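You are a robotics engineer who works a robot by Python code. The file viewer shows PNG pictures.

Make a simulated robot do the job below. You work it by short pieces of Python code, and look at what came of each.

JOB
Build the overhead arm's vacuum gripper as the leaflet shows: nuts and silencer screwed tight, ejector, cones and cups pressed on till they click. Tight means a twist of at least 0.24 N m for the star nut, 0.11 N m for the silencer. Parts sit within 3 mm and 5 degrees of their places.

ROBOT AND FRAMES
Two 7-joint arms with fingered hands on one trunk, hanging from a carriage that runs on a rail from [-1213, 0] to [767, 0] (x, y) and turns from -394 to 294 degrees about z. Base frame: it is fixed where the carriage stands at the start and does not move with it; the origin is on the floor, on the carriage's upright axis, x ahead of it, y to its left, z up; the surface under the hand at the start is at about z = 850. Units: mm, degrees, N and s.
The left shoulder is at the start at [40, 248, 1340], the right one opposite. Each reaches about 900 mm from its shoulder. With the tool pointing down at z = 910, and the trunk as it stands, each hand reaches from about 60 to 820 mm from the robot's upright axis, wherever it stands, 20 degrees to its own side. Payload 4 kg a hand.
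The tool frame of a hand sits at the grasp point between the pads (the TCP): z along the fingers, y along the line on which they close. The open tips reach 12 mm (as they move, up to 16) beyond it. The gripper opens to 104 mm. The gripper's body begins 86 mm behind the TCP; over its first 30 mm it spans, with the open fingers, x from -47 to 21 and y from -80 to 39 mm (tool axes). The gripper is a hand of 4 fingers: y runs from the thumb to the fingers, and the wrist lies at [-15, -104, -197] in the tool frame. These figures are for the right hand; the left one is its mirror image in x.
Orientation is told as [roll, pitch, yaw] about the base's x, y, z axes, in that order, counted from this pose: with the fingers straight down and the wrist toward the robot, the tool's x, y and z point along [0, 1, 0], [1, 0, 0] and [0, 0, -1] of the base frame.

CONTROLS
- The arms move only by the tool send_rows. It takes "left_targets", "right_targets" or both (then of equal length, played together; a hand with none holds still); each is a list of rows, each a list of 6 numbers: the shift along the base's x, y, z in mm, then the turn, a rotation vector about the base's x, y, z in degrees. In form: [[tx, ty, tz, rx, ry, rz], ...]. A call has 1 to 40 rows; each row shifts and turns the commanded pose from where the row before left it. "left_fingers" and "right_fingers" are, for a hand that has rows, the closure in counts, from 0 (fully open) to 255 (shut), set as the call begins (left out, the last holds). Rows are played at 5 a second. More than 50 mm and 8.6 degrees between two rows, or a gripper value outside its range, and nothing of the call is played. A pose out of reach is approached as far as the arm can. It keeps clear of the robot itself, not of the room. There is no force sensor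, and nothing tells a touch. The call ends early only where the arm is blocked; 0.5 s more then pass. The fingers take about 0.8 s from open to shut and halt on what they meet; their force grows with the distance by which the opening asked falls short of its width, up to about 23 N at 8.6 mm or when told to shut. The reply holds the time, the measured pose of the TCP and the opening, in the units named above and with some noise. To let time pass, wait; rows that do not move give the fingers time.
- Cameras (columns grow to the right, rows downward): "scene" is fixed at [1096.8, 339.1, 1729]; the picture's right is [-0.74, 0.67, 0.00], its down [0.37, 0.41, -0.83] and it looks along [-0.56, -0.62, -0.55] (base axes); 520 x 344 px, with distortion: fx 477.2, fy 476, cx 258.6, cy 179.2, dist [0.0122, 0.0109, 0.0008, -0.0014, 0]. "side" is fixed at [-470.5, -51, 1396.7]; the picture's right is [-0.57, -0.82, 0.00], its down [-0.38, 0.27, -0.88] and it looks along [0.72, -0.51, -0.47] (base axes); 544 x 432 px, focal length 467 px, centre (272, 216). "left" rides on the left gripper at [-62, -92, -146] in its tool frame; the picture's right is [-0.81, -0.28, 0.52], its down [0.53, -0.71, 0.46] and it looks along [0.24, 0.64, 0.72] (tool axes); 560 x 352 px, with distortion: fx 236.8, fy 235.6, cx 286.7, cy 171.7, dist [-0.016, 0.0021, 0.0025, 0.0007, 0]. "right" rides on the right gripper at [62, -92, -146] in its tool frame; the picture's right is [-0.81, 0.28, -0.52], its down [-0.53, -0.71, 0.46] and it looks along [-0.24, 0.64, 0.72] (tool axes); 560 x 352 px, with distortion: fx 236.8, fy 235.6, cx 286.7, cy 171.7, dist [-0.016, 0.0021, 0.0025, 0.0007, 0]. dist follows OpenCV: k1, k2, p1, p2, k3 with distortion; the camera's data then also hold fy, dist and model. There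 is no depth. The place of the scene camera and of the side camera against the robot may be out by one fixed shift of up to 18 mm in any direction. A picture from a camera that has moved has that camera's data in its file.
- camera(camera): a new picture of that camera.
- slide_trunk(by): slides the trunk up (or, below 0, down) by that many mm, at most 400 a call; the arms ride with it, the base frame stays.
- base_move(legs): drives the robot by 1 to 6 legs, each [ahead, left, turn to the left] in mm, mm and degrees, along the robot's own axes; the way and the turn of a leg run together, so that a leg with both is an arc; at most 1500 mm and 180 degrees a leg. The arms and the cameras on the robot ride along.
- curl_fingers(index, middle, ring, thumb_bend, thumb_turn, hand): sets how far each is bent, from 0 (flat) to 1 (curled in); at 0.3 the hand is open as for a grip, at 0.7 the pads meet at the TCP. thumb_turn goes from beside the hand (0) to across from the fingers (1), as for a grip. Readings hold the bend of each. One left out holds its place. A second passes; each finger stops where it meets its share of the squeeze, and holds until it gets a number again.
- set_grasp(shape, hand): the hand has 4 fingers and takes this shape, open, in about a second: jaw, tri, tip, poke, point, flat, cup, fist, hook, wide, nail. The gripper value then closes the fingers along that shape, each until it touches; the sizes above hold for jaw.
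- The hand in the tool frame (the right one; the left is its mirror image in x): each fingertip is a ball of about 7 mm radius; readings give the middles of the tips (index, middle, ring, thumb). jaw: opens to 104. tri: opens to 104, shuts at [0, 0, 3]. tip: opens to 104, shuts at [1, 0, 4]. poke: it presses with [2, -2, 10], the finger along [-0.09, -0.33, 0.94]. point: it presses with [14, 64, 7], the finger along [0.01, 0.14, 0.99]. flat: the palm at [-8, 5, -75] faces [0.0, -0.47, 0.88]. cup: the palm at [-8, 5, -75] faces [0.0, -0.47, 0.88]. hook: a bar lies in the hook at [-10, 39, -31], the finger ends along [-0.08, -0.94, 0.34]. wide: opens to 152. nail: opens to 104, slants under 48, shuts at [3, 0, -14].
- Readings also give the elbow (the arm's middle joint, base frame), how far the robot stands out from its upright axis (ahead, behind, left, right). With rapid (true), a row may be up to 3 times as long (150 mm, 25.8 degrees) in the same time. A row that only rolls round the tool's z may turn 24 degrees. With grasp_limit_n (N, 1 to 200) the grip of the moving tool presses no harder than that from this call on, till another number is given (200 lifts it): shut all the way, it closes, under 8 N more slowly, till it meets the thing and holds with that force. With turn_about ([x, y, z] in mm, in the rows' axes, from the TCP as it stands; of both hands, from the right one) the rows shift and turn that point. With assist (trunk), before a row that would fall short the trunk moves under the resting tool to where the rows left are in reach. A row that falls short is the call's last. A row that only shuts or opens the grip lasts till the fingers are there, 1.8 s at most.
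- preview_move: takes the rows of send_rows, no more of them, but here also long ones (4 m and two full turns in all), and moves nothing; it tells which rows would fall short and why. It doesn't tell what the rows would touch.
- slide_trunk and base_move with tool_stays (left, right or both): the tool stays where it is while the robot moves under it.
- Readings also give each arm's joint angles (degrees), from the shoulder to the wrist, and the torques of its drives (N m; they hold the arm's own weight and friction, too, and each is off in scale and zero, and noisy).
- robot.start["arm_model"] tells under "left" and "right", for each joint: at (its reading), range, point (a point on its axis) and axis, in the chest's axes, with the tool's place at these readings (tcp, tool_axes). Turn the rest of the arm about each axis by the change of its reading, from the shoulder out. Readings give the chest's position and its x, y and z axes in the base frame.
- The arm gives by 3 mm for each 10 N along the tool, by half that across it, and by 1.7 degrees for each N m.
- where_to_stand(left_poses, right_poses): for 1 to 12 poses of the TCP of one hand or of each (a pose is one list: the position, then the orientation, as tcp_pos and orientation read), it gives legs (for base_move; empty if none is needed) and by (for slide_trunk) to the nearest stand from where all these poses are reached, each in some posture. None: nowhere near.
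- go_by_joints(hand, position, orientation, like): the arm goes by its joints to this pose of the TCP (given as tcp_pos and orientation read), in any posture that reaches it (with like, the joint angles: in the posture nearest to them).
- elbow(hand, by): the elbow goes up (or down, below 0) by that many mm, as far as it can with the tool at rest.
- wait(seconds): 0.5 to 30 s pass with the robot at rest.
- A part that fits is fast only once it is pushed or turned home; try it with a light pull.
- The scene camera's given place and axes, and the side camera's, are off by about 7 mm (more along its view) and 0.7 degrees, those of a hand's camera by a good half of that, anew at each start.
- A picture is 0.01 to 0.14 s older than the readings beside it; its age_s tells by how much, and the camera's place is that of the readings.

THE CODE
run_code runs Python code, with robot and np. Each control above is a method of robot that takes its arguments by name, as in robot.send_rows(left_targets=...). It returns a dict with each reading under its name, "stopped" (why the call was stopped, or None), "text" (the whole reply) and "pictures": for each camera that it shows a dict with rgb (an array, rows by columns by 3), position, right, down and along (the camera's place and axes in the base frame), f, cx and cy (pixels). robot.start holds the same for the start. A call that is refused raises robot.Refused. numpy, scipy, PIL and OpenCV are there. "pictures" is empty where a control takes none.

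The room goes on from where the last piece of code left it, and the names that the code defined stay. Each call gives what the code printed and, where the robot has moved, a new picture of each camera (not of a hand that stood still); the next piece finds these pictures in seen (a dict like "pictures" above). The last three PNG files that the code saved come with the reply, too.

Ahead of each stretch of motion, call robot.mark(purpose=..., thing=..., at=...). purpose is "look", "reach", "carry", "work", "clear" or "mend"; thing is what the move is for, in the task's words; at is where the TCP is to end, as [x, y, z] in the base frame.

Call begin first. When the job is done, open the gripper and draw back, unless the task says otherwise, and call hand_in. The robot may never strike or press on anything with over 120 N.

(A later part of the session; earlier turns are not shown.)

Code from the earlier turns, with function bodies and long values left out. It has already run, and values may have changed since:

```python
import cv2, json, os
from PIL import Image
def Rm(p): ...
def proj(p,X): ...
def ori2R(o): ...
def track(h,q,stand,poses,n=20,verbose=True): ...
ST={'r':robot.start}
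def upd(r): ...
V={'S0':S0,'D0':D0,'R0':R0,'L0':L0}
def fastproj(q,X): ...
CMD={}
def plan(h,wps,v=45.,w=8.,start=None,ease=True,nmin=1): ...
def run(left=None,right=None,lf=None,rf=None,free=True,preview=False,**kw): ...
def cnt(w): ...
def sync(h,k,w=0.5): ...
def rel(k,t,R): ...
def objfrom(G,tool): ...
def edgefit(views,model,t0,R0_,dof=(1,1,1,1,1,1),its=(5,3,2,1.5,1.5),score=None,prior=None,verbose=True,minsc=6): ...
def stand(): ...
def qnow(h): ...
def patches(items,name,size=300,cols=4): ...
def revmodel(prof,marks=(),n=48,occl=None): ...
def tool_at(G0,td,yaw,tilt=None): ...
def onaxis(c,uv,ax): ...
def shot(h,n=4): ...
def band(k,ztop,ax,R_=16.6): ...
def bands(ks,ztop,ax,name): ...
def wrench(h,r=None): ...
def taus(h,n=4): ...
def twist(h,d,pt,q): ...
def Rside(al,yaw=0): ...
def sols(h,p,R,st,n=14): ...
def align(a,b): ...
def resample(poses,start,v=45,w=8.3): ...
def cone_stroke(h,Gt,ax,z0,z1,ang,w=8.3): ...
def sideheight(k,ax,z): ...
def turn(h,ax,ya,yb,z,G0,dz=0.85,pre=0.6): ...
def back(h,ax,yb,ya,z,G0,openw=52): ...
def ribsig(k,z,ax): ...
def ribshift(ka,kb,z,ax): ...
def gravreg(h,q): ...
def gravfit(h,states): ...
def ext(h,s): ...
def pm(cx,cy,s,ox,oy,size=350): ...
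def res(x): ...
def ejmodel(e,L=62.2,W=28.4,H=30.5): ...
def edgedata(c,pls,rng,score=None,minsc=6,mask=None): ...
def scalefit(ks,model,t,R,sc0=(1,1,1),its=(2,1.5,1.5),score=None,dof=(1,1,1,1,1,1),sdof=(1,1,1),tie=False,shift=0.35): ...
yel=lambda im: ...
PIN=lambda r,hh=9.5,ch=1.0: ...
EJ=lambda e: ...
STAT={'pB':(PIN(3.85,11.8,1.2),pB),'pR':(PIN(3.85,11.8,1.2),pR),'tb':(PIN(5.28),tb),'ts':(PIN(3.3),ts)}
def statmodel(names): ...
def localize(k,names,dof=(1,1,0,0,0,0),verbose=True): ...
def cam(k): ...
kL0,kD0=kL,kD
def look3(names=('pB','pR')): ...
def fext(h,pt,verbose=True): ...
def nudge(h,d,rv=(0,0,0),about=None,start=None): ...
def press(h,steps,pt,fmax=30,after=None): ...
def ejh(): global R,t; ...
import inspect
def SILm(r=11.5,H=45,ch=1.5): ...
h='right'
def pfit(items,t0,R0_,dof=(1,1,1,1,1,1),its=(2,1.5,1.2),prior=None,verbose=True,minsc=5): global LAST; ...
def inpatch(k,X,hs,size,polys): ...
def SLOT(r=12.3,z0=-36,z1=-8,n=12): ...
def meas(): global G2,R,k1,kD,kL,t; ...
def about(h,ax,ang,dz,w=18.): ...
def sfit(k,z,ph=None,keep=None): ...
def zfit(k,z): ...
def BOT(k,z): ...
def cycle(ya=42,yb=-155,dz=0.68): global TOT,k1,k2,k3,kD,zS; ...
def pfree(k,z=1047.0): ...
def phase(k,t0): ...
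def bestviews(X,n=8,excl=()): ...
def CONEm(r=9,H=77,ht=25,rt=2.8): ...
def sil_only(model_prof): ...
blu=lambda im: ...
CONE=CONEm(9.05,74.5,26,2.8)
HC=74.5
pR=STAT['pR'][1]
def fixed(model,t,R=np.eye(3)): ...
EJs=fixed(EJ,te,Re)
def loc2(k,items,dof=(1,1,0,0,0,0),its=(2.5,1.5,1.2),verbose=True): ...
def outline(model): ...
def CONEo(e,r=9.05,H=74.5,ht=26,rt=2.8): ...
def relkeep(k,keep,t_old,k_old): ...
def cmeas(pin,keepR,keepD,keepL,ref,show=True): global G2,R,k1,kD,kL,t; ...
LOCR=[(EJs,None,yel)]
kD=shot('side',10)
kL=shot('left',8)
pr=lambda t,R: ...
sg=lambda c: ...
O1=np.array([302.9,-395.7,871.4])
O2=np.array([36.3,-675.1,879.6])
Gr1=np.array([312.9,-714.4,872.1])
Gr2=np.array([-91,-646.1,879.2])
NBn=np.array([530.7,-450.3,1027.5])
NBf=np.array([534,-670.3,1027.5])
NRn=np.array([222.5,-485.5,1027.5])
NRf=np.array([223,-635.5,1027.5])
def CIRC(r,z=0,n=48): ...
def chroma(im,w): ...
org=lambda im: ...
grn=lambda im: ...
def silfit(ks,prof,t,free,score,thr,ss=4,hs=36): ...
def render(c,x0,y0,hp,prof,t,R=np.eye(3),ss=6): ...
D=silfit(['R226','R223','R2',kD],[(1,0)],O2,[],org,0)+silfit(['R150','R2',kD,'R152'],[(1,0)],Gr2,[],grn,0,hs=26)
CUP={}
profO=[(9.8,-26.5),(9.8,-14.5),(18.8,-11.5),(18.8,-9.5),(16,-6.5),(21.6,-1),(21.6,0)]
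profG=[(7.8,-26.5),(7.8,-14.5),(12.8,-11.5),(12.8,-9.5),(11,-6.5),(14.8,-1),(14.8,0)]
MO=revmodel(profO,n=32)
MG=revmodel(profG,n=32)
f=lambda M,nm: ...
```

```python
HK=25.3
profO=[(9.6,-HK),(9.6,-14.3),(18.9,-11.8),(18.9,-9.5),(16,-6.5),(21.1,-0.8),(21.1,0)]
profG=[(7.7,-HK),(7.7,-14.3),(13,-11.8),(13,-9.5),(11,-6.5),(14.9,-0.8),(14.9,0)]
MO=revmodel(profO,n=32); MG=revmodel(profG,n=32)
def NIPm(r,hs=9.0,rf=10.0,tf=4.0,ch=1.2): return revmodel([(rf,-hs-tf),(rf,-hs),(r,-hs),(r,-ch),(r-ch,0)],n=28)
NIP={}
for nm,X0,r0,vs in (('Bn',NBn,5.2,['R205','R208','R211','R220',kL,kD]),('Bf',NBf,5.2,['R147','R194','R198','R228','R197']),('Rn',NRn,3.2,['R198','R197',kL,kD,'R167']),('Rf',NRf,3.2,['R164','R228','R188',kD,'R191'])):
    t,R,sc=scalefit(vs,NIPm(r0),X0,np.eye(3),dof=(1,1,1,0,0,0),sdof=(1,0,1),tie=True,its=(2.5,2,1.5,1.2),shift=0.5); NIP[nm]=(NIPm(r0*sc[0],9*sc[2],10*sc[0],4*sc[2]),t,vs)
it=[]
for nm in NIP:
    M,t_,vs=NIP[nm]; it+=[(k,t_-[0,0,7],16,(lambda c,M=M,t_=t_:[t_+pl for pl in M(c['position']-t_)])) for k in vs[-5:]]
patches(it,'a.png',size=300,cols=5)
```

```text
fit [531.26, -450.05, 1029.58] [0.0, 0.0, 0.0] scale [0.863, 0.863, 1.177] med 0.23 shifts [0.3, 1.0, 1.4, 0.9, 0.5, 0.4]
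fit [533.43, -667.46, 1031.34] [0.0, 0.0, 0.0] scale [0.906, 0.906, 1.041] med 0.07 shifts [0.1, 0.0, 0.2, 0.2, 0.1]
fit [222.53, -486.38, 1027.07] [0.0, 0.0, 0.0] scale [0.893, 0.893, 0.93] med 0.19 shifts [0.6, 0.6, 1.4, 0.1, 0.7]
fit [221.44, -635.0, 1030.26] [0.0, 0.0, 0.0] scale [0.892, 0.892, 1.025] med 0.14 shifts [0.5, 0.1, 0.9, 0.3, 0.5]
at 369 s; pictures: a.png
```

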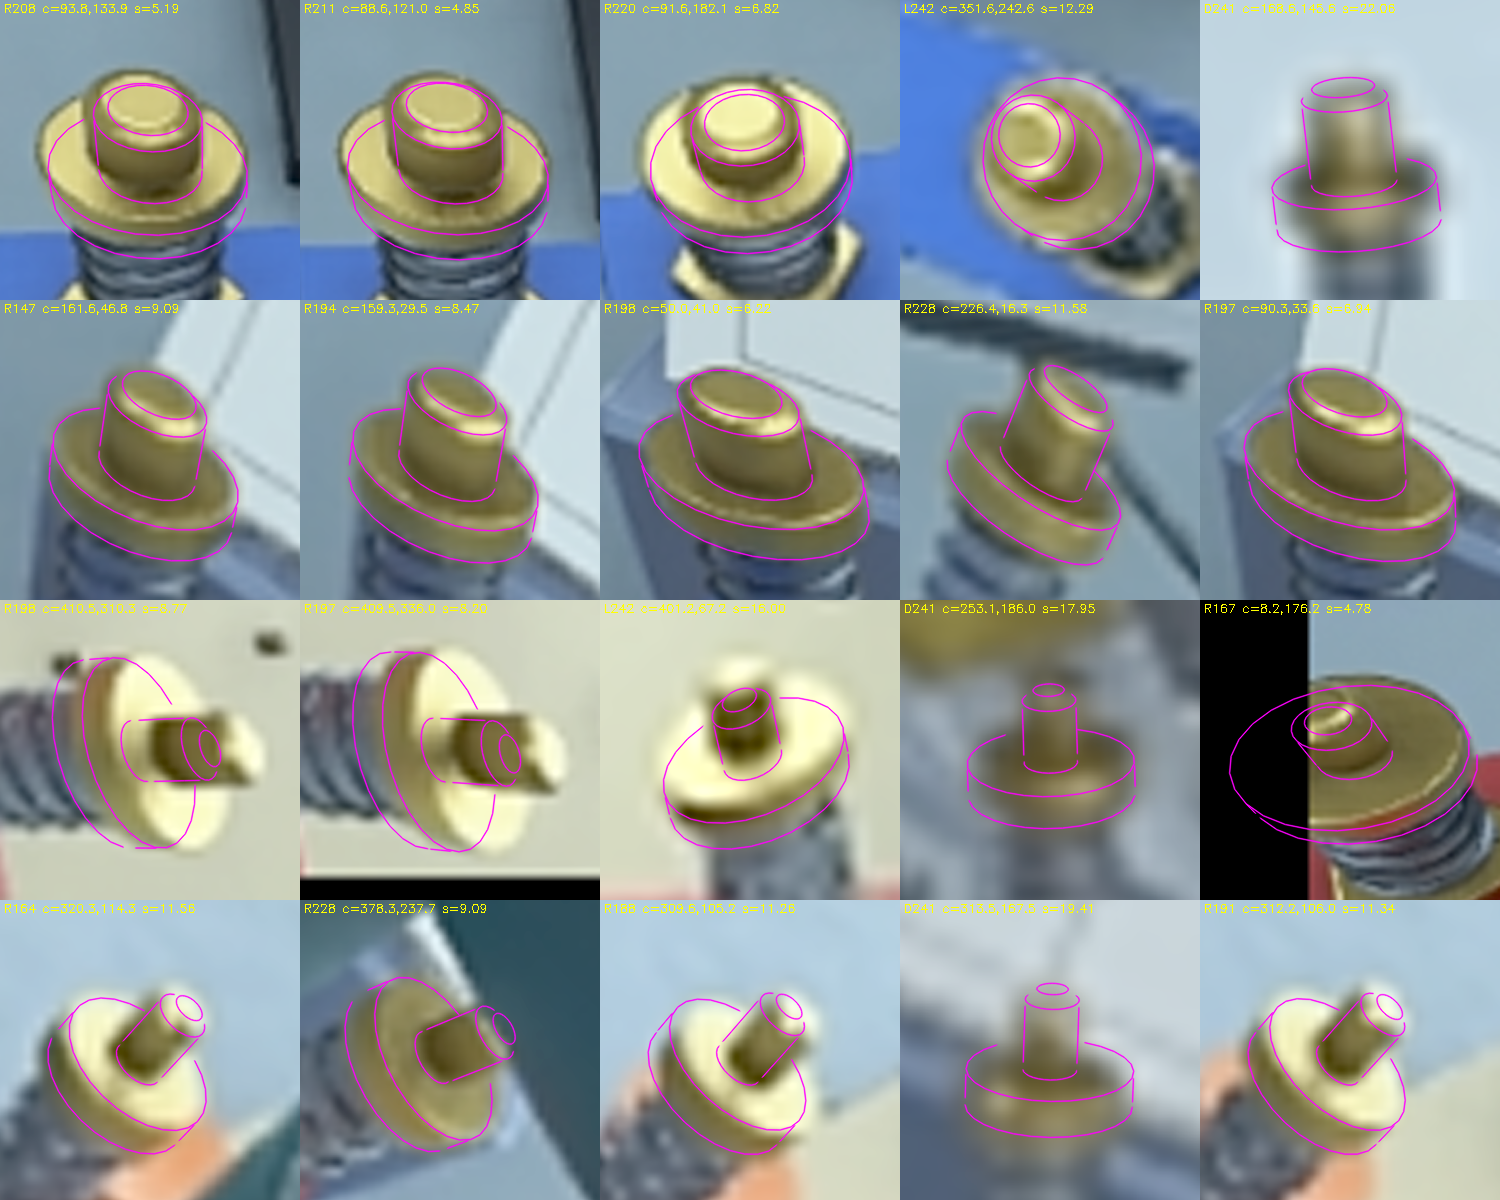

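```python
NB=NIPm(4.75,9.3,9.0,4.1,1.1); NR=NIPm(3.1,9.3,9.0,4.1,0.9)
for nm,X0,M,vs in (('Bn',[530.7,-450.3,1031],NB,['R205','R208','R211','R220',kL,kD]),('Bf',[533.8,-669.5,1030.5],NB,['R147','R194','R198','R228','R197','D148']),('Rn',[222.5,-485.5,1031],NR,['R198','R197',kL,kD,'R167']),('Rf',[222.5,-635.3,1030.5],NR,['R164','R228','R188',kD,'R191'])):
    t,R,sc=scalefit(vs,M,np.array(X0),np.eye(3),dof=(1,1,1,0,0,0),sdof=(0,0,0),its=(2,1.5,1.2),shift=0.5); NIP[nm]=(M,t,vs)
it=[]
for nm in NIP:
    M,t_,vs=NIP[nm]; it+=[(k,t_-[0,0,7],16,(lambda c,M=M,t_=t_:[t_+pl for pl in M(c['position']-t_)])) for k in vs[-5:]]
patches(it,'a.png',size=300,cols=5)
```

```text
fit [532.53, -450.04, 1028.59] [0.0, 0.0, 0.0] scale [1.0, 1.0, 1.0] med 0.16 shifts [0.2, 0.4, 0.2, 0.3, 0.7, 0.5]
fit [533.41, -667.4, 1031.22] [0.0, 0.0, 0.0] scale [1.0, 1.0, 1.0] med 0.1 shifts [0.2, 0.1, 0.3, 0.2, 0.1, 0.4]
fit [221.48, -486.46, 1030.28] [0.0, 0.0, 0.0] scale [1.0, 1.0, 1.0] med 0.16 shifts [0.3, 0.6, 0.2, 0.9, 1.0]
fit [221.53, -635.0, 1030.52] [0.0, 0.0, 0.0] scale [1.0, 1.0, 1.0] med 0.12 shifts [0.5, 0.2, 1.1, 0.3, 0.5]
at 369 s; pictures: a.png
```

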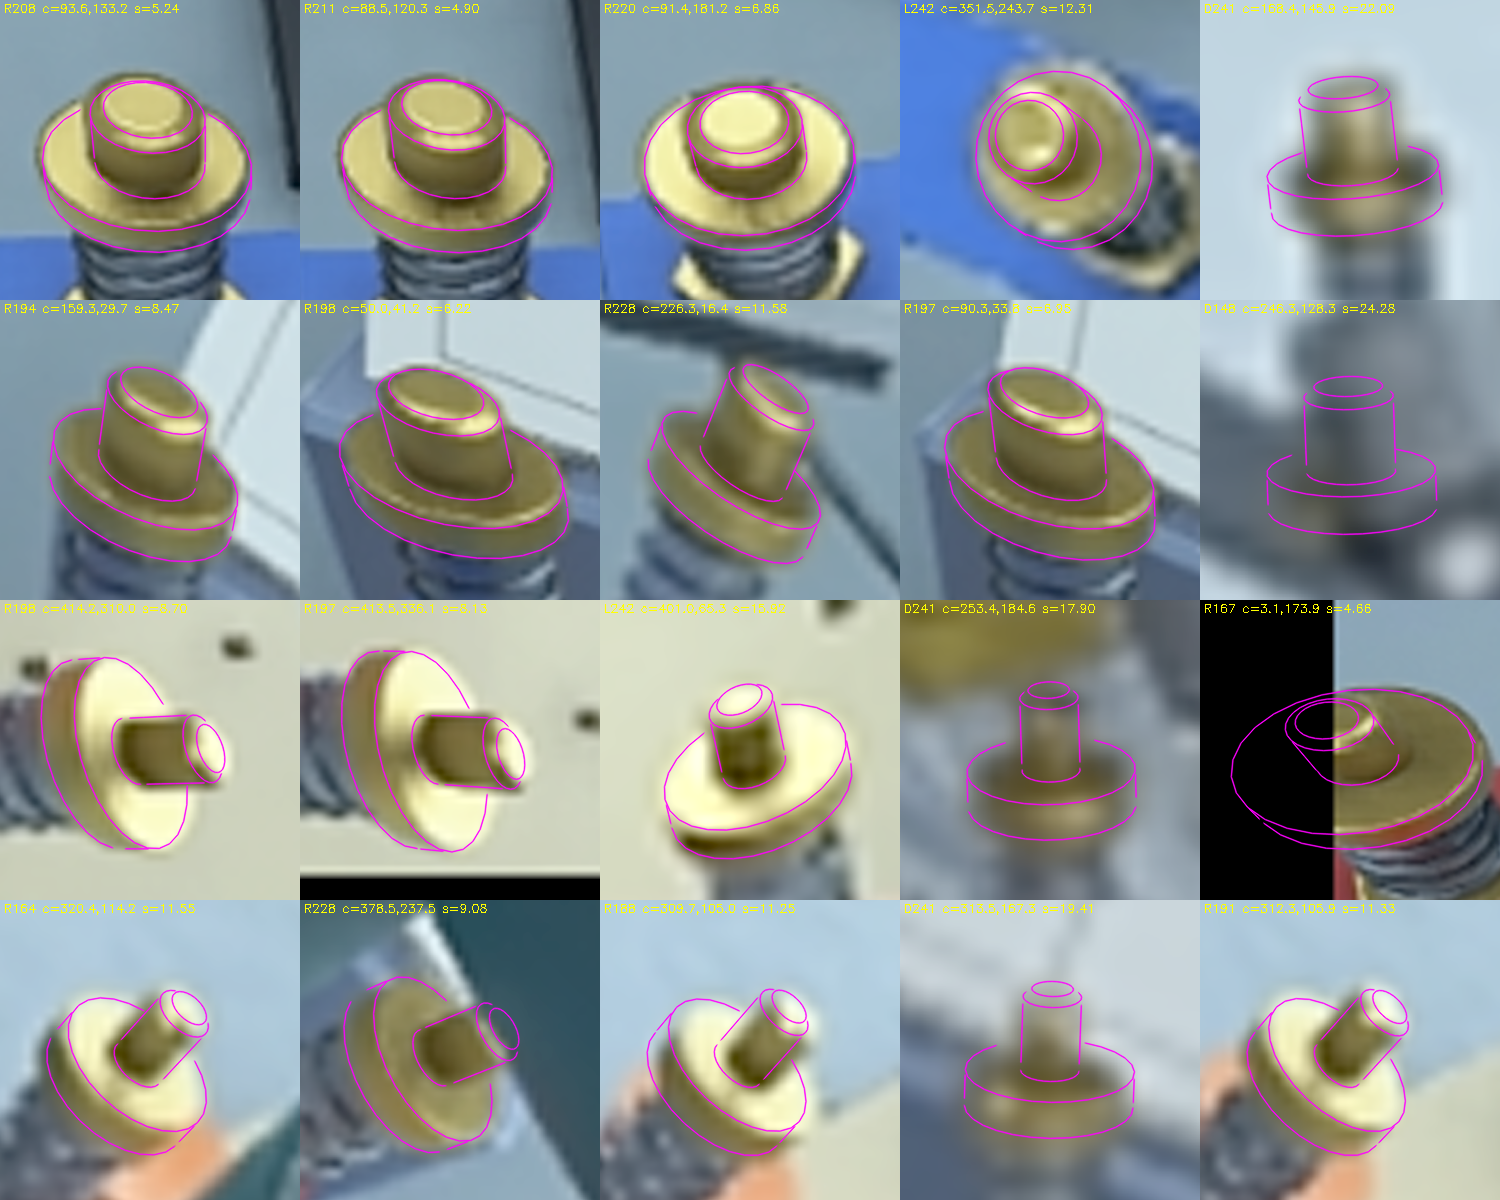

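```python
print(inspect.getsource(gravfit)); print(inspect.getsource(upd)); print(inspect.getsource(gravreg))
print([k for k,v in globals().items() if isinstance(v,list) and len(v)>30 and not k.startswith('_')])
NIP={'Bn':(NB,np.array([531.8,-450.2,1030.0])),'Bf':(NB,np.array([533.6,-669.0,1030.2])),'Rn':(NR,np.array([222.0,-486.0,1030.2])),'Rf':(NR,np.array([222.0,-635.3,1030.2]))}
for yaw in (-95,-110):
    track('left',qnow('left'),stand(),[([400,-390,1090],[0,0,-120]),([303,-395,920],[0,0,yaw]),([303,-395,872],[0,0,yaw]),([330,-400,1000],[0,0,yaw]),([470,-540,1110],[0,0,-100]),([533,-669,1080],[0,0,-95]),([533,-669,1044],[0,0,-95])])
track('right',qnow('right'),stand(),[([290,-560,1080],[0,0,-62]),([60,-665,1000],[0,0,-85]),([36,-676,880],[0,0,-85]),([60,-660,1030],[0,0,-80]),([250,-560,1130],[0,0,-55]),([532,-450,1090],[0,0,-35]),([532,-450,1044],[0,0,-35])])
```

```text
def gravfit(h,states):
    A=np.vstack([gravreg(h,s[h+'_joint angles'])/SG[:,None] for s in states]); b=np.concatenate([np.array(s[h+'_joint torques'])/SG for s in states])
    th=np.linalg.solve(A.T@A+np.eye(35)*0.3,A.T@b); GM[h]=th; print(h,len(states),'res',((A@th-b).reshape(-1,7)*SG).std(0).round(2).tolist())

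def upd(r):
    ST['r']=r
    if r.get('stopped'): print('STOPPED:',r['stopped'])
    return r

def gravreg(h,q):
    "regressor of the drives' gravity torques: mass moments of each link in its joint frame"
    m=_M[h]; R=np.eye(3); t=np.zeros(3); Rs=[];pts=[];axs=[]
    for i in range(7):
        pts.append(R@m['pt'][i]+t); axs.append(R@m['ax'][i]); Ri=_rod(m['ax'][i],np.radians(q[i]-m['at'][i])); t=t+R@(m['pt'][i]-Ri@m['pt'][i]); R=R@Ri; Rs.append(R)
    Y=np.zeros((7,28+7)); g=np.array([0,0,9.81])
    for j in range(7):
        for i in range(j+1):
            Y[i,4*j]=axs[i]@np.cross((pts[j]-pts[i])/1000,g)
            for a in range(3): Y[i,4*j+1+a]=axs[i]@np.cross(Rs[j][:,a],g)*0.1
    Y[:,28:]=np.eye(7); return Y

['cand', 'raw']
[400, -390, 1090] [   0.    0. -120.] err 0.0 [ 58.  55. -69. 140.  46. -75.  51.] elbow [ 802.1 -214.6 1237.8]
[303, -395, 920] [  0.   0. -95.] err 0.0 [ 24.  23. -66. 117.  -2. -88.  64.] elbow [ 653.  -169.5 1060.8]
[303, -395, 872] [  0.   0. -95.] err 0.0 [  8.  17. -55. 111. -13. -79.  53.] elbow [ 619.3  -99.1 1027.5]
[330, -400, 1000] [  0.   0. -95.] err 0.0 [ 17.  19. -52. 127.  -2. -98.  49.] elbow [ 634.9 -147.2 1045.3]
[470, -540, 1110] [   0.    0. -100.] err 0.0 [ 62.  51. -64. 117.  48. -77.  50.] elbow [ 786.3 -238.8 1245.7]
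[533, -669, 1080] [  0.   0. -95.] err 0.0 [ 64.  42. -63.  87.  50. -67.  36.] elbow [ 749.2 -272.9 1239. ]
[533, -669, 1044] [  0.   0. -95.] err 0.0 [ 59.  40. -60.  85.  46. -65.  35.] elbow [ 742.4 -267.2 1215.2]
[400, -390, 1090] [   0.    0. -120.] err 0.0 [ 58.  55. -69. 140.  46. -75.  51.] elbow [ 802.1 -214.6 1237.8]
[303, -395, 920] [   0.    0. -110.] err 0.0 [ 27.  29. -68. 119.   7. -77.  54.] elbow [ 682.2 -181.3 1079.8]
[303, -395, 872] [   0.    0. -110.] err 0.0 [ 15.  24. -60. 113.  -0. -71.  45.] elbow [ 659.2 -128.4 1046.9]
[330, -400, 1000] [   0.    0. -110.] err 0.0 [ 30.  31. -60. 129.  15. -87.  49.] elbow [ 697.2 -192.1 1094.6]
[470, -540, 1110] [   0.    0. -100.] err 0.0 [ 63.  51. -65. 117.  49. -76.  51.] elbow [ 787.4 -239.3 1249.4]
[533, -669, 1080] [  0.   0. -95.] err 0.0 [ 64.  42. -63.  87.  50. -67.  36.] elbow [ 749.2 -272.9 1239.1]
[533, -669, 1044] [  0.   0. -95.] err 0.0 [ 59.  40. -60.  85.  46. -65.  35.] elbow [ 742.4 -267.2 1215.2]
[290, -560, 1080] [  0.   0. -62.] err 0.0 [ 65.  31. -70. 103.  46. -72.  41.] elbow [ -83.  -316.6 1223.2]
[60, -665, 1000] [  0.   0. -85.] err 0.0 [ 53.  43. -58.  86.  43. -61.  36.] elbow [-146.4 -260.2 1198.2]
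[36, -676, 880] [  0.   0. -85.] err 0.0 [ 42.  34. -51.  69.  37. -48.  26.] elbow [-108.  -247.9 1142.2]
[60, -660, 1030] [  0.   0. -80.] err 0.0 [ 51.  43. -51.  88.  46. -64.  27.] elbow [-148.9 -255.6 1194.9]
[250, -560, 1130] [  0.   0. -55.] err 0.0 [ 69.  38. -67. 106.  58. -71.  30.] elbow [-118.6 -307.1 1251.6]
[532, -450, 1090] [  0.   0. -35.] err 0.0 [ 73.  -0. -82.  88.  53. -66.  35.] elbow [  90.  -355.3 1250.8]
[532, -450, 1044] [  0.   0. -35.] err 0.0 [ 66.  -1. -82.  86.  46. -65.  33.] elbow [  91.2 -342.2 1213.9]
at 369 s; pictures: none, as the robot has not moved
```

```python
FREE={'left':[ST['r']],'right':[]}
p,Rc=CMD[h]; p0=p+[0.3,0,-2.8]
robot.mark(purpose='clear',thing='cone',at=[288,-563,1076])
ps=[(p0,Rc),(p0,Rc)]+plan(h,[([292.3,-560.8,1035],[0,-1.5,-61]),([288,-563,1076],[0,0,-63])],v=24,start=(p0,Rc))
run(right=ps,rf=cnt(40))
k1=shot(h,6); kD=shot('side',10); kL=shot('left',8); V[kD]['shift']=V[kD0]['shift']; loc2(k1,LOCR); loc2(kL,[(EJs,None,yel)]); kCR=(k1,kD,kL)
t,R=pfit([(k,CONEo,'edge',None,None) for k in (k1,kD,kL)],pR+[0,0,63],np.eye(3),dof=(1,1,1,1,1,0),its=(2,1.5,1.2)); print(t-HC*R[:,2]); STAT['cR']=(CONE,t.copy())
sg=lambda c:[t+pl@R.T for pl in CONEo(R.T@(c['position']-t))]
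patches([(k,pR+[0,0,25],50,sg) for k in [k1,kD,kL]]+[(k,pR+[0,0,25],50,[]) for k in [k1,kD,kL]],'b.png',size=400,cols=3)
GO=np.array([0.0,-1.0,-2.5])
pgR,RgR=tool_at(GO,CUP['O2'],-85); pgL,RgL=tool_at(GO,CUP['O1'],-108)
psR=plan('right',[([240,-585,1080],[0,0,-67]),([120,-645,1040],[0,0,-78]),(pgR+[6,3,80],RgR),(pgR+[0,0,36],RgR)],v=42)
psL=plan('left',[([440,-395,1130],[0,0,-122]),([335,-385,1010],[0,0,-112]),(pgL+[2,1,65],RgL),(pgL+[0,0,36],RgL)],v=42); print(len(psR),len(psL))
psL=[tuple(CMD['left'])]*2+psL
run(left=psL,right=psR,preview=True)
```

```text
right at [ 289.3 -562.  1077.6] [-0.1, 0.0, -62.9] err [1.3 1.  1.6] [-0.05, 0.09, 0.1] w 41.2 q [88, 32, -97, 102, 57, -58, 55] rows 7 t 371.1
R243 camera shift [1.05, 0.56, -0.0] [176]
L245 camera shift [0.17, 1.28, -0.0] [175]
fit [292.36, -560.68, 1043.81] [0.3, -0.1, -0.0] n [124, 113, 126] med 0.2 sd [0.08, 0.12, 0.16, 0.12, 0.09]
[ 292.4 -560.2  969.3]
10 11
every row is in reach
left fingertips at the last pose, as now bent (base frame): [[284.0, -427.0, 904.0], [300.0, -432.0, 904.0], [328.0, -397.0, 964.0], [314.0, -362.0, 906.0]]
right fingertips at the last pose, as now bent (base frame): [[48.0, -703.0, 913.0], [30.0, -705.0, 913.0], [11.0, -672.0, 973.0], [34.0, -649.0, 914.0]]
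at 371 s; pictures: scene, right, side, b.png
```

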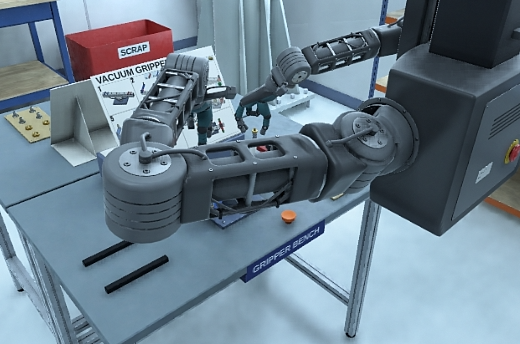

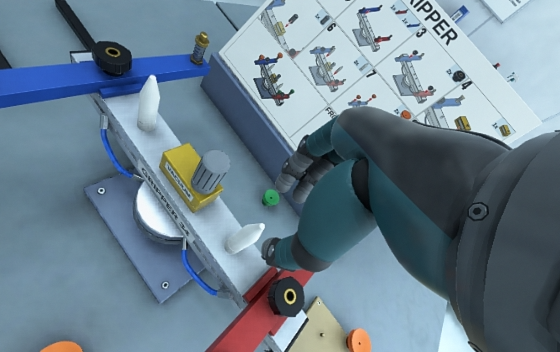

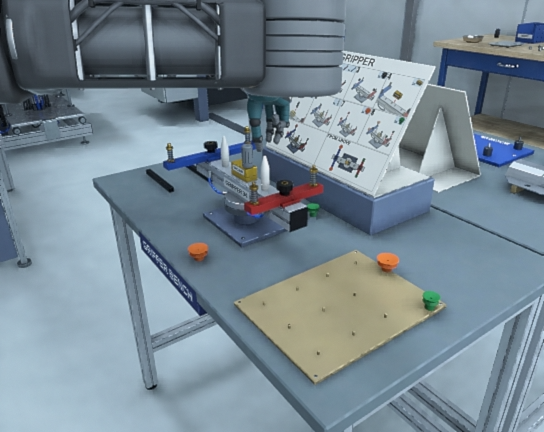

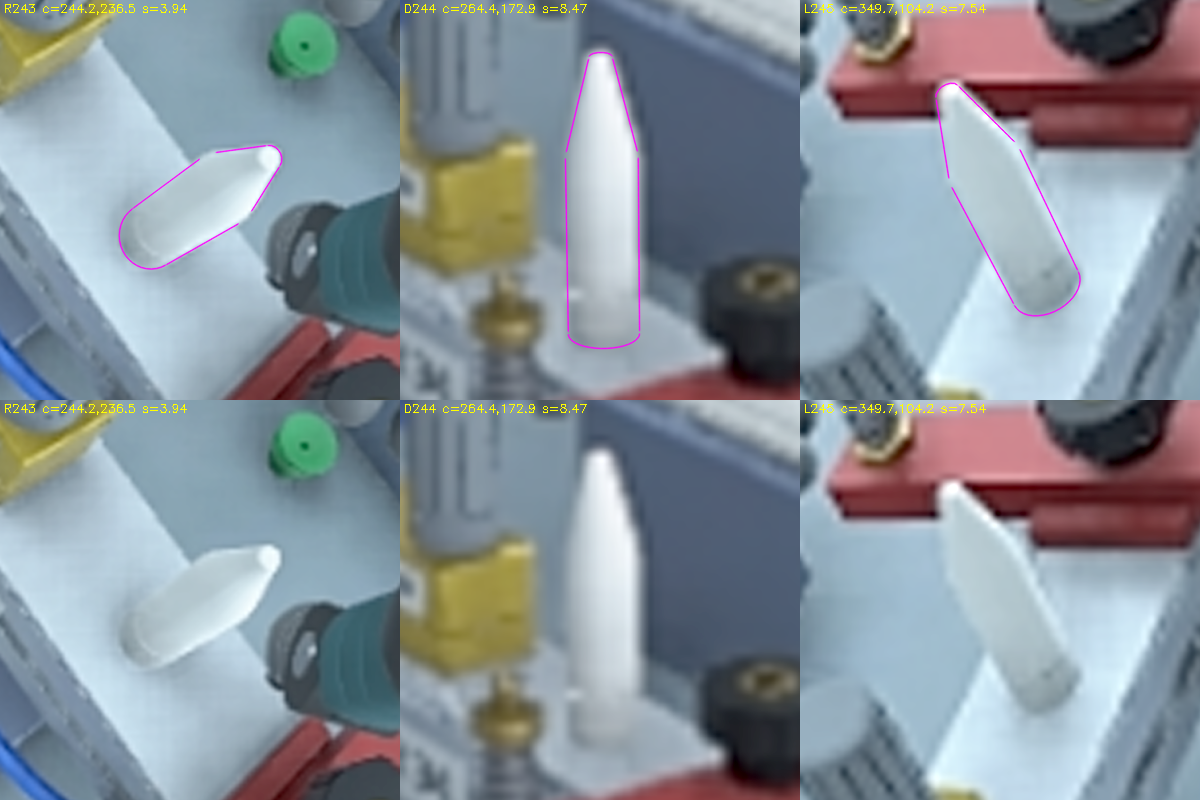

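```python
robot.mark(purpose='reach',thing='orange cups',at=pgL.tolist())
r=run(left=psL,right=psR,lf=cnt(62),rf=cnt(62)); FREE['left'].append(r)
kR=shot('right',6); kL=shot('left',6); kD=shot('side',8); V[kD]['shift']=V[kD0]['shift']
tR,_=edgefit([cam(kR)],CIRC(21.1),CUP['O2'],np.eye(3),dof=(1,1,0,0,0,0),its=(4,2,1.5)); print(rel(kR,tR,np.eye(3))[0])
tL,_=edgefit([cam(kL)],CIRC(21.1),CUP['O1'],np.eye(3),dof=(1,1,0,0,0,0),its=(4,2,1.5)); print(rel(kL,tL,np.eye(3))[0])
patches([(k,t_-[0,0,5],55,(lambda c,t_=t_:[t_+pl for pl in MO(c['position']-t_)])) for k,t_ in [(kR,tR),(kL,tL)]],'b.png',size=520,cols=2)
```

```text
left at [ 301.9 -397.   908.6] [0.4, 0.0, -108.2] err [-0.7 -0.9 -0. ] [-0.12, -0.38, -0.2] w 61.2 q [80, 24, -120, 117, 23, -66, 100] rows 13 t 374.1
right at [  37.9 -676.2  917.3] [0.1, 0.1, -84.7] err [2.3 0.6 0.7] [0.11, -0.09, 0.3] w 58.9 q [75, 43, -102, 74, 55, -36, 49] rows 13 t 374.1
fit [34.88, -674.46, 883.1] [0.0, 0.0, 0.0] n 45 med 0.06 sd [0.07, 0.07]
[-2.2 -1.7 34.2]
fit [303.01, -395.17, 875.1] [0.0, 0.0, 0.0] n 46 med 0.17 sd [0.08, 0.08]
[ 0.1 -2.  33.8]
at 374 s; pictures: scene, right, left, side, b.png
```

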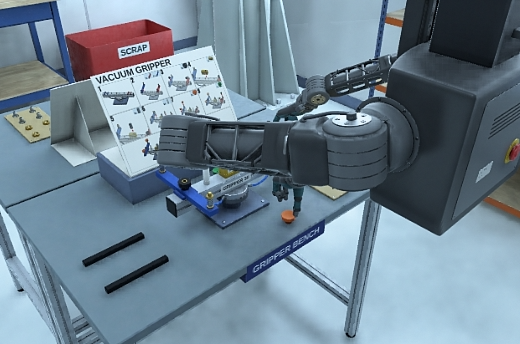

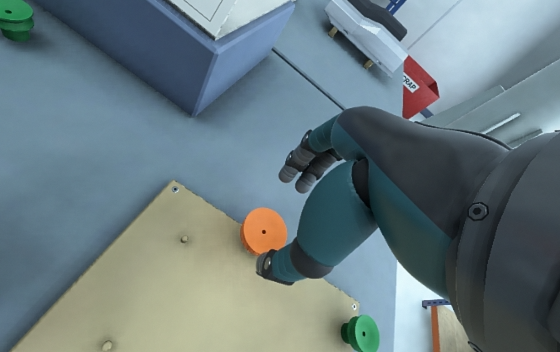

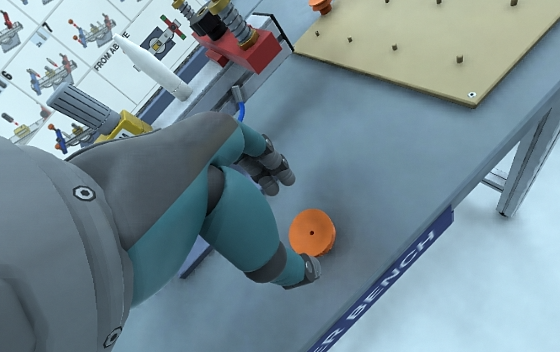

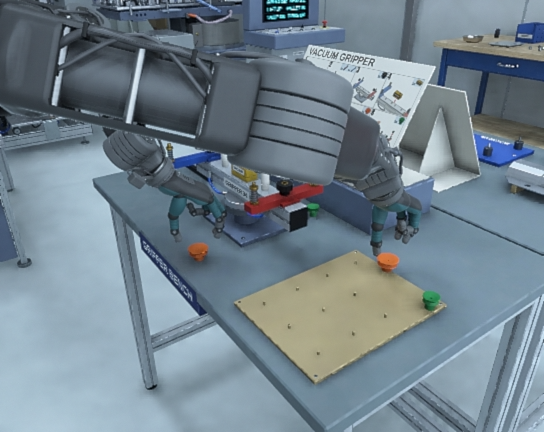

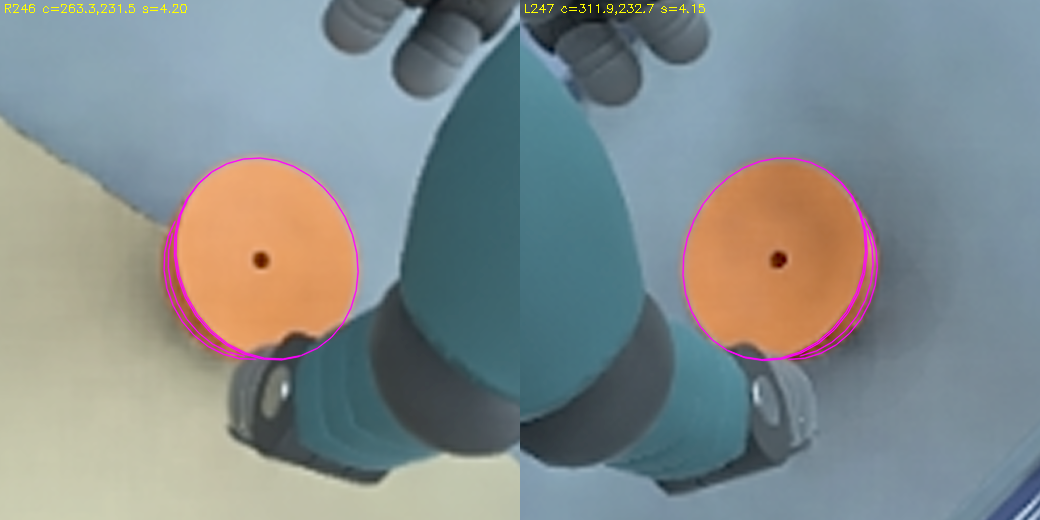

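```python
GO=np.array([0.0,-0.3,-2.5])
sync('right',kR,0.7); sync('left',kL,0.7)
pgR,RgR=tool_at(GO,tR,-85); pgL,RgL=tool_at(GO,tL,-108)
robot.mark(purpose='reach',thing='orange cups',at=pgL.tolist())
r=run(left=plan('left',[(pgL+[0,0,18],RgL),(pgL,RgL)],v=14),right=plan('right',[(pgR+[0,0,18],RgR),(pgR,RgR)],v=14)); FREE['left'].append(r)
kR2=shot('right',4); kL2=shot('left',4)
tR2,_=edgefit([cam(kR2)],CIRC(21.1),tR,np.eye(3),dof=(1,1,0,0,0,0),its=(3,2,1.5)); gR=rel(kR2,tR2,np.eye(3))[0]; print(gR)
tL2,_=edgefit([cam(kL2)],CIRC(21.1),tL,np.eye(3),dof=(1,1,0,0,0,0),its=(3,2,1.5)); gL=rel(kL2,tL2,np.eye(3))[0]; print(gL)
kD=shot('side',8); V[kD]['shift']=V[kD0]['shift']
patches([(k,t_-[0,0,5],50,(lambda c,t_=t_:[t_+pl for pl in MO(c['position']-t_)])) for k,t_ in [(kR2,tR2),(kL2,tL2),(kD,tR2),(kD,tL2)]],'b.png',size=400,cols=4)
```

```text
left at [ 302.2 -396.   873.1] [0.4, 0.1, -107.9] err [-0.7 -0.5  0.5] [-0.03, -0.41, 0.1] w 61.2 q [76, 22, -122, 113, 19, -64, 102] rows 5 t 375.5
right at [  35.3 -675.6  882.1] [0.0, 0.1, -85.2] err [ 0.4 -0.8  1.5] [0.1, 0.01, -0.2] w 58.9 q [71, 40, -102, 70, 52, -33, 50] rows 5 t 375.5
fit [34.64, -675.97, 883.1] [0.0, 0.0, 0.0] n 36 med 0.07 sd [0.08, 0.07]
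[ 0.   0.5 -1.7]
fit [302.52, -395.6, 875.1] [0.0, 0.0, 0.0] n 33 med 0.25 sd [0.13, 0.1]
[ 0.3 -0.3 -1.7]
at 375 s; pictures: scene, right, left, side, b.png
```

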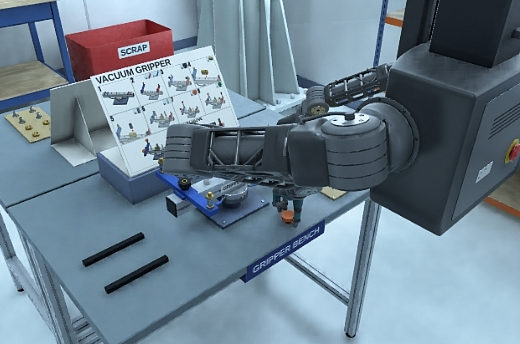

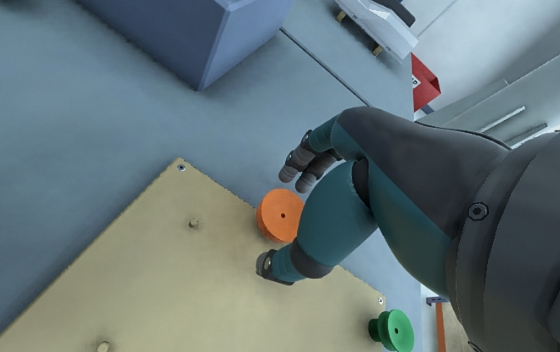

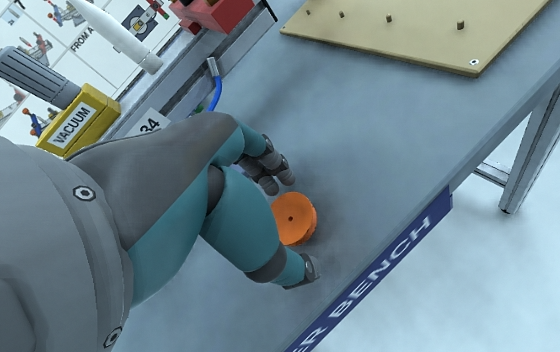

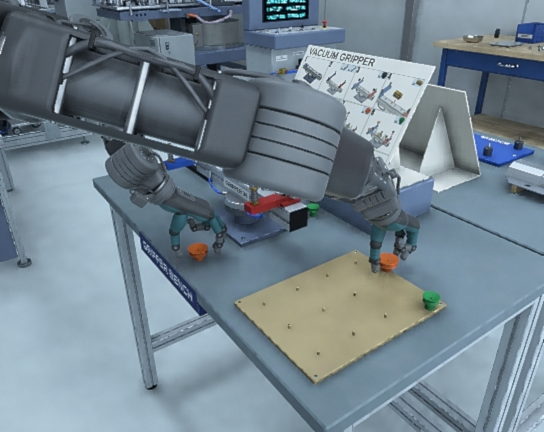

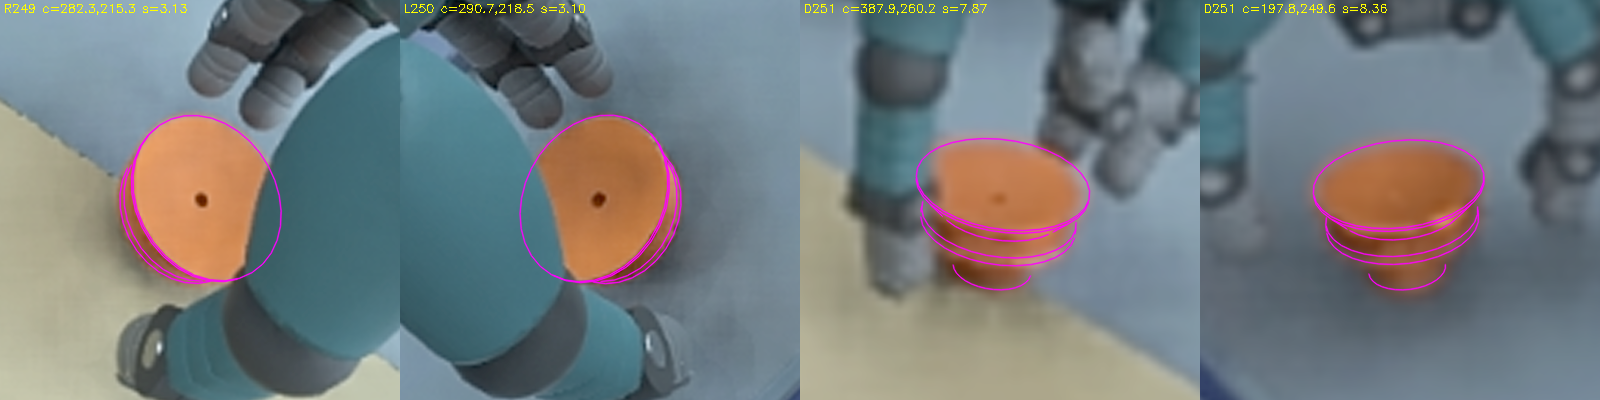

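```python
run(left=[nudge('left',[0,0,-1.3])],right=[nudge('right',[0,0,-1.3])])
kR2=shot('right',3); kL2=shot('left',3)
zR=rel(kR2,tR2,np.eye(3))[0]; zL=rel(kL2,tL2,np.eye(3))[0]; print(zR,zL)
r=run(left=[tuple(CMD['left'])],right=[tuple(CMD['right'])],lf=255,rf=255); print(r['right_fingertips'],r['left_fingertips'])
kR3=shot('right',6); kL3=shot('left',6); kD=shot('side',8); V[kD]['shift']=V[kD0]['shift']
patches([(k,t_-[0,0,5],40,(lambda c,t_=t_:[t_+pl for pl in MO(c['position']-t_)])) for k,t_ in [(kR3,tR2),(kL3,tL2),(kD,tR2),(kD,tL2)]]+[(k,t_-[0,0,5],40,[]) for k,t_ in [(kR3,tR2),(kL3,tL2),(kD,tR2),(kD,tL2)]],'b.png',size=400,cols=4)
```

```text
left at [ 302.4 -395.9  870.9] [0.3, 0.0, -107.8] err [-0.5 -0.4 -0.4] [-0.09, -0.29, 0.2] w 61.2 q [76, 22, -122, 113, 19, -64, 102] rows 1 t 376.0
right at [  35.4 -674.8  879.6] [0.0, 0.1, -85.2] err [ 0.5 -0.   0.3] [0.1, 0.01, -0.2] w 58.9 q [71, 40, -102, 69, 52, -33, 50] rows 1 t 376.0
[-0.2  1.5 -3.1] [-0.5 -0.  -4. ]
left at [ 302.4 -395.8  871. ] [0.3, 0.0, -107.8] err [-0.5 -0.3 -0.3] [-0.09, -0.29, 0.2] w 29.9 q [76, 22, -122, 113, 19, -64, 102] rows 1 t 377.9
right at [  35.5 -674.7  879.5] [0.0, 0.1, -85.2] err [0.6 0.1 0.2] [0.1, 0.01, -0.2] w 33.3 q [71, 40, -102, 69, 52, -33, 50] rows 1 t 377.9
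[[9.3, 23.0, 3.0], [-8.9, 21.9, 3.0], [-25.2, -7.6, -60.4], [-0.4, -24.9, 2.5]] [[-9.3, 22.0, 4.3], [9.2, 21.9, 3.4], [25.0, -6.3, -59.2], [-0.2, -23.5, 2.4]]
at 378 s; pictures: scene, right, left, side, b.png
```

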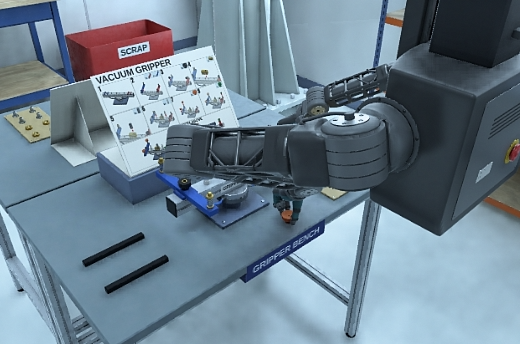

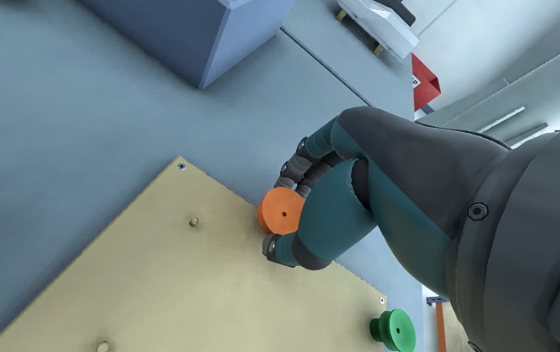

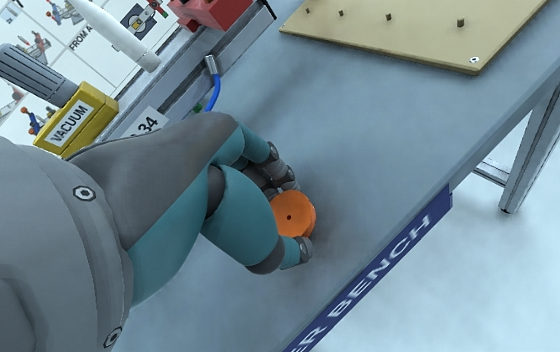

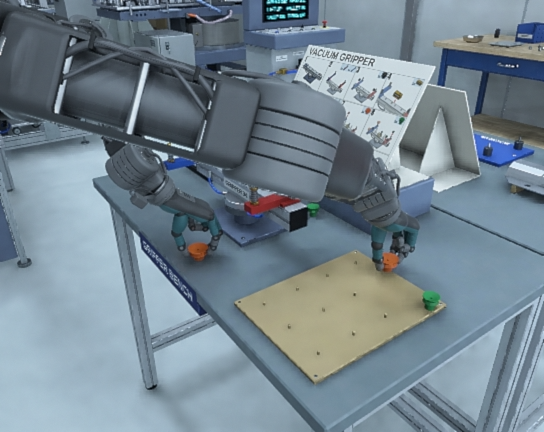

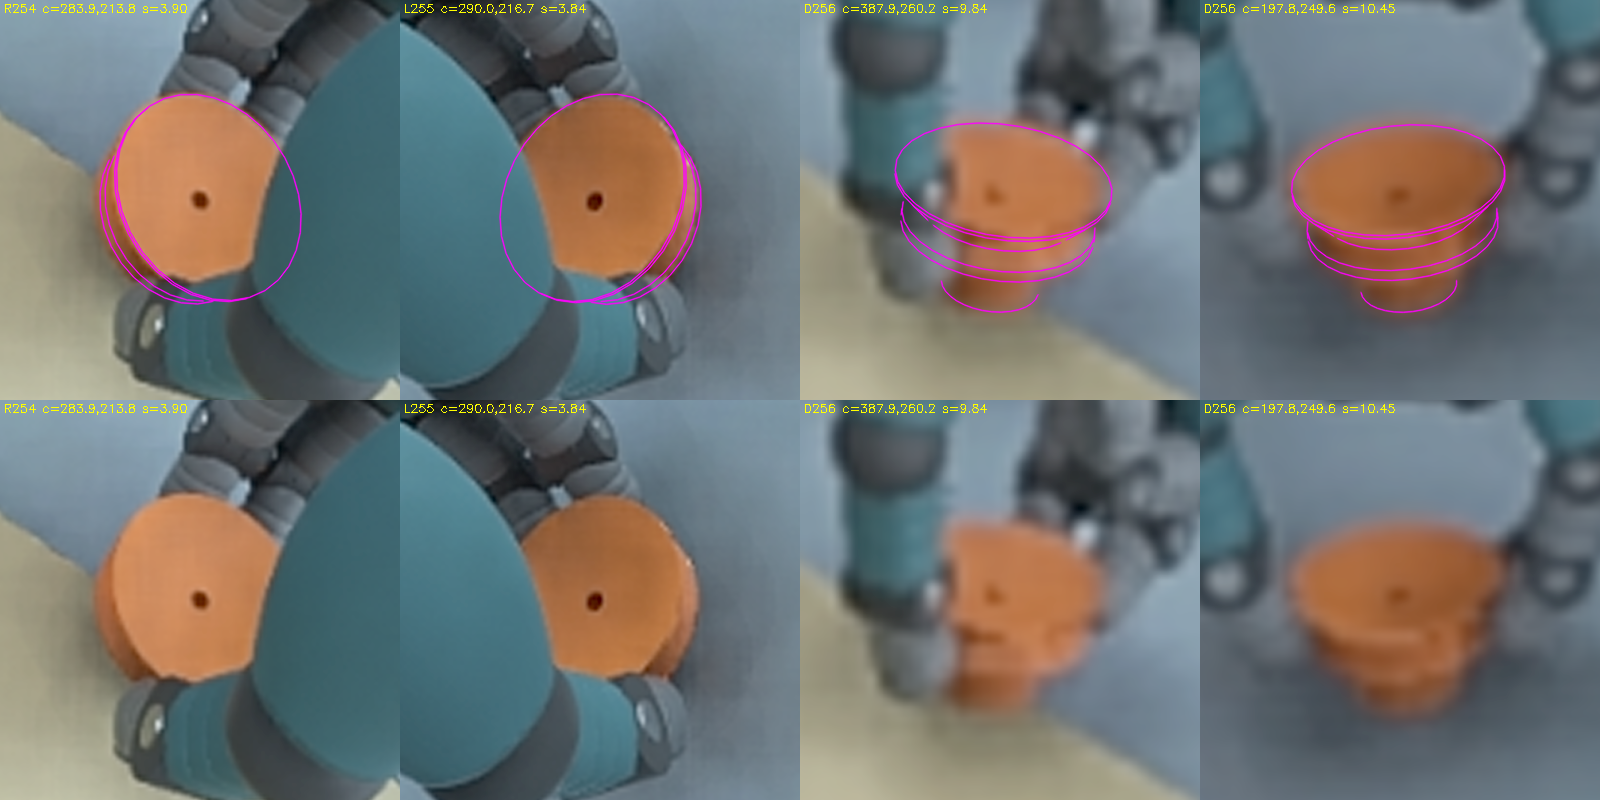

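```python
def hole(k,X,rad=3.5):
    c=cam(k); uv=proj(c,X)[0]; g=c['rgb'].astype(float).sum(2); n=int(np.ceil(rad*c['f']/((X-c['position'])@c['along'])))+1
    x0,y0=int(round(uv[0])),int(round(uv[1])); P=g[y0-n:y0+n+1,x0-n:x0+n+1]; bg=np.percentile(P,65); w=np.clip(bg-P-0.35*(bg-P.min()),0,None); yy,xx=np.mgrid[y0-n:y0+n+1,x0-n:x0+n+1]
    return np.array([(w*xx).sum(),(w*yy).sum()])/w.sum()
for k,t_ in ((kR,tR),(kL,tL),('R249',np.array([34.64,-675.97,883.1])),('L250',np.array([302.52,-395.6,875.1]))):
    t_,_=edgefit([cam(k)],CIRC(21.1),t_,np.eye(3),dof=(1,1,0,0,0,0),its=(1.5,1.2),verbose=False)
    uv=hole(k,t_-[0,0,4]); P=onaxis(cam(k),uv,t_); print(k,(P-t_).round(2).tolist())
def toolcam(hh,p,R):
    c=dict(cam(kR3 if hh=='right' else kL3)); tt,Rt=c['tool']; Q=R@Rt.T
    for a in ('right','down','along'): c[a]=Q@np.array(c[a])
    c['position']=np.array(p)+Q@(c['position']-tt); return c
for p,y in (([225,-590,1100],-45),([250,-590,1100],-50),([250,-590,1100],-40),([280,-590,1100],-50),([300,-560,1100],-55)):
    c=toolcam('right',p,ori2R([0,0,y])); print(p,y,proj(c,NIP['Bf'][1])[0].round(),proj(c,NIP['Bf'][1]+[0,0,40])[0].round(),'side',proj(cam(kD),p)[0].round(),'dist',np.linalg.norm(c['position']-NIP['Bf'][1]).round())
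print(proj(cam(kD),NIP['Bf'][1]),proj(cam(kD),NIP['Bf'][1]+[0,0,40]))
```

```text
R246 [-0.04, 0.02, -4.76]
L247 [0.05, 0.02, -4.37]
R249 [-0.11, 0.06, -4.55]
L250 [-0.01, -0.0, -4.31]
[225, -590, 1100] -45 [225.  35.] [234.  11.] side [296. 135.] dist 439.0
[250, -590, 1100] -50 [214.  40.] [222.  15.] side [288. 132.] dist 414.0
[250, -590, 1100] -40 [246.  53.] [256.  31.] side [288. 132.] dist 426.0
[280, -590, 1100] -50 [221.  55.] [231.  31.] side [279. 129.] dist 393.0
[300, -560, 1100] -55 [230.  61.] [240.  38.] side [262. 129.] dist 390.0
[[246.7 125.9]] [[246.1 110.6]]
at 378 s; pictures: none, as the robot has not moved
```

```python
def MOo(prof):
    "lip circle and the outer edge of the bellows, as seen from above"
    M=revmodel(prof[2:3]+[prof[3],prof[4],prof[5],prof[6]],n=40); rl=prof[-1][0]; lip=CIRC(rl,0,60)
    def model(e):
        out=lip(e)
        for pl in M(e):
            if abs(pl[:,2].mean()-prof[2][1])<0.05: out.append(pl)
        return out
    return model
LO=MOo(profO); LG=MOo(profG)
def cupprior(k,G,zsd=0.5,wh=4):
    c=cam(k); tt,Rt=c['tool']; t0,R0_=objfrom(G,(tt,Rt)); uv=hole(k,t0-4.5*R0_[:,2],rad=4.5)
    def pr(t,R):
        e=[np.repeat(((Rt.T@(t-tt))[2]-G[0][2])/zsd*0.5,16)*1.0/1.0*0.25*4/4,np.repeat(fastproj(c,(t-4.5*R[:,2])[None])[0]-uv,wh*2)]
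        return np.concatenate(e)
    return pr
KEEP={'right':inpatch(kR3,tR2-[0,0,5],40,400,[[(60,60),(272,60),(272,150),(240,250),(150,268),(125,285),(60,285)]]),'left':inpatch(kL3,tL2-[0,0,5],40,400,[[(340,60),(128,60),(128,145),(160,250),(250,268),(275,285),(340,285)]])}
GG={}
for hh,k,t_,z in (('right',kR3,tR2,zR[2]),('left',kL3,tL2,zL[2])):
    G=rel(k,t_,np.eye(3)); G[0][2]=z
    t,R=pfit([(k,LO,'edge',KEEP[hh],None)],*objfrom(G,cam(k)['tool']),dof=(1,1,1,1,1,0),prior=cupprior(k,G),its=(2.5,1.5,1.2)); GG[hh]=rel(k,t,R); print(hh,GG[hh][0],np.degrees(GG[hh][1][:2,2]))
pt,Rt=tool_at(GG['left'][0],NIP['Bf'][1]+[0,0,HK+13],-95)
pl_,Rl=CMD['left']; pr_,Rr=CMD['right']
psL=plan('left',[(pl_+[2,0,40],Rl),([335,-398,985],[0,0,-107]),([405,-450,1085],[0,0,-103]),([490,-590,1108],[0,0,-98]),(pt+[-2,5,25],Rt),(pt,Rt)],v=42)
psR=plan('right',[(pr_+[2,1,40],Rr),([70,-660,1010],[0,0,-76]),([170,-620,1092],[0,0,-58]),([265,-590,1100],[0,0,-45])],v=32); print(len(psL),len(psR))
robot.mark(purpose='carry',thing='orange cups',at=pt.tolist())
r=run(left=psL,right=psR); FREE['left'].append(r); print(r['right_fingertips'],r['left_fingertips'])
kR=shot('right',8); kL=shot('left',6); kD=shot('side',10); V[kD]['shift']=V[kD0]['shift']; print(kR,kL,kD)
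t,R=objfrom(GG['left'],cam(kL)['tool']); N=NIP['Bf'][1]
sg=lambda c:[t+pl@R.T for pl in MO(R.T@(c['position']-t))]+[N+pl for pl in NB(c['position']-N)]
X=N+[0,0,10]
patches([(k,X,45,sg) for k in [kL,kR,kD]]+[(k,X,45,[]) for k in [kL,kR,kD]],'b.png',size=480,cols=3)
```

```text
fit [35.19, -675.38, 883.42] [-0.8, 0.4, -0.0] n [41] med 0.11 sd [0.1, 0.22, 0.31, 0.42, 0.65]
right [ 0.3  1.  -3.6] [ 0.4 -0.9]
fit [303.29, -395.86, 875.21] [-0.4, -0.2, 0.0] n [41] med 0.09 sd [0.09, 0.2, 0.28, 0.42, 0.9]
left [ 0.3  0.1 -4. ] [-0.1 -0.3]
15 14
left at [ 532.2 -668.2 1064.9] [0.0, 0.2, -94.9] err [-1.1  0.7  0.4] [0.2, -0.02, 0.1] w 29.3 q [98, 43, -113, 86, 68, -46, 51] rows 15 t 381.3
right at [ 264.7 -589.2 1099.9] [0.3, 0.1, -45.1] err [-0.3  0.8 -0.1] [0.28, -0.14, -0.1] w 29.8 q [89, 36, -95, 95, 77, -49, 20] rows 15 t 381.3
[[9.7, 22.9, 3.8], [-9.2, 21.3, 4.2], [-25.0, -4.8, -65.2], [0.6, -24.6, 2.4]] [[-8.9, 20.7, 4.2], [9.2, 21.9, 3.4], [25.9, -4.0, -66.4], [1.5, -24.3, 2.9]]
R257 L258 D259
at 381 s; pictures: scene, right, left, side, b.png
```

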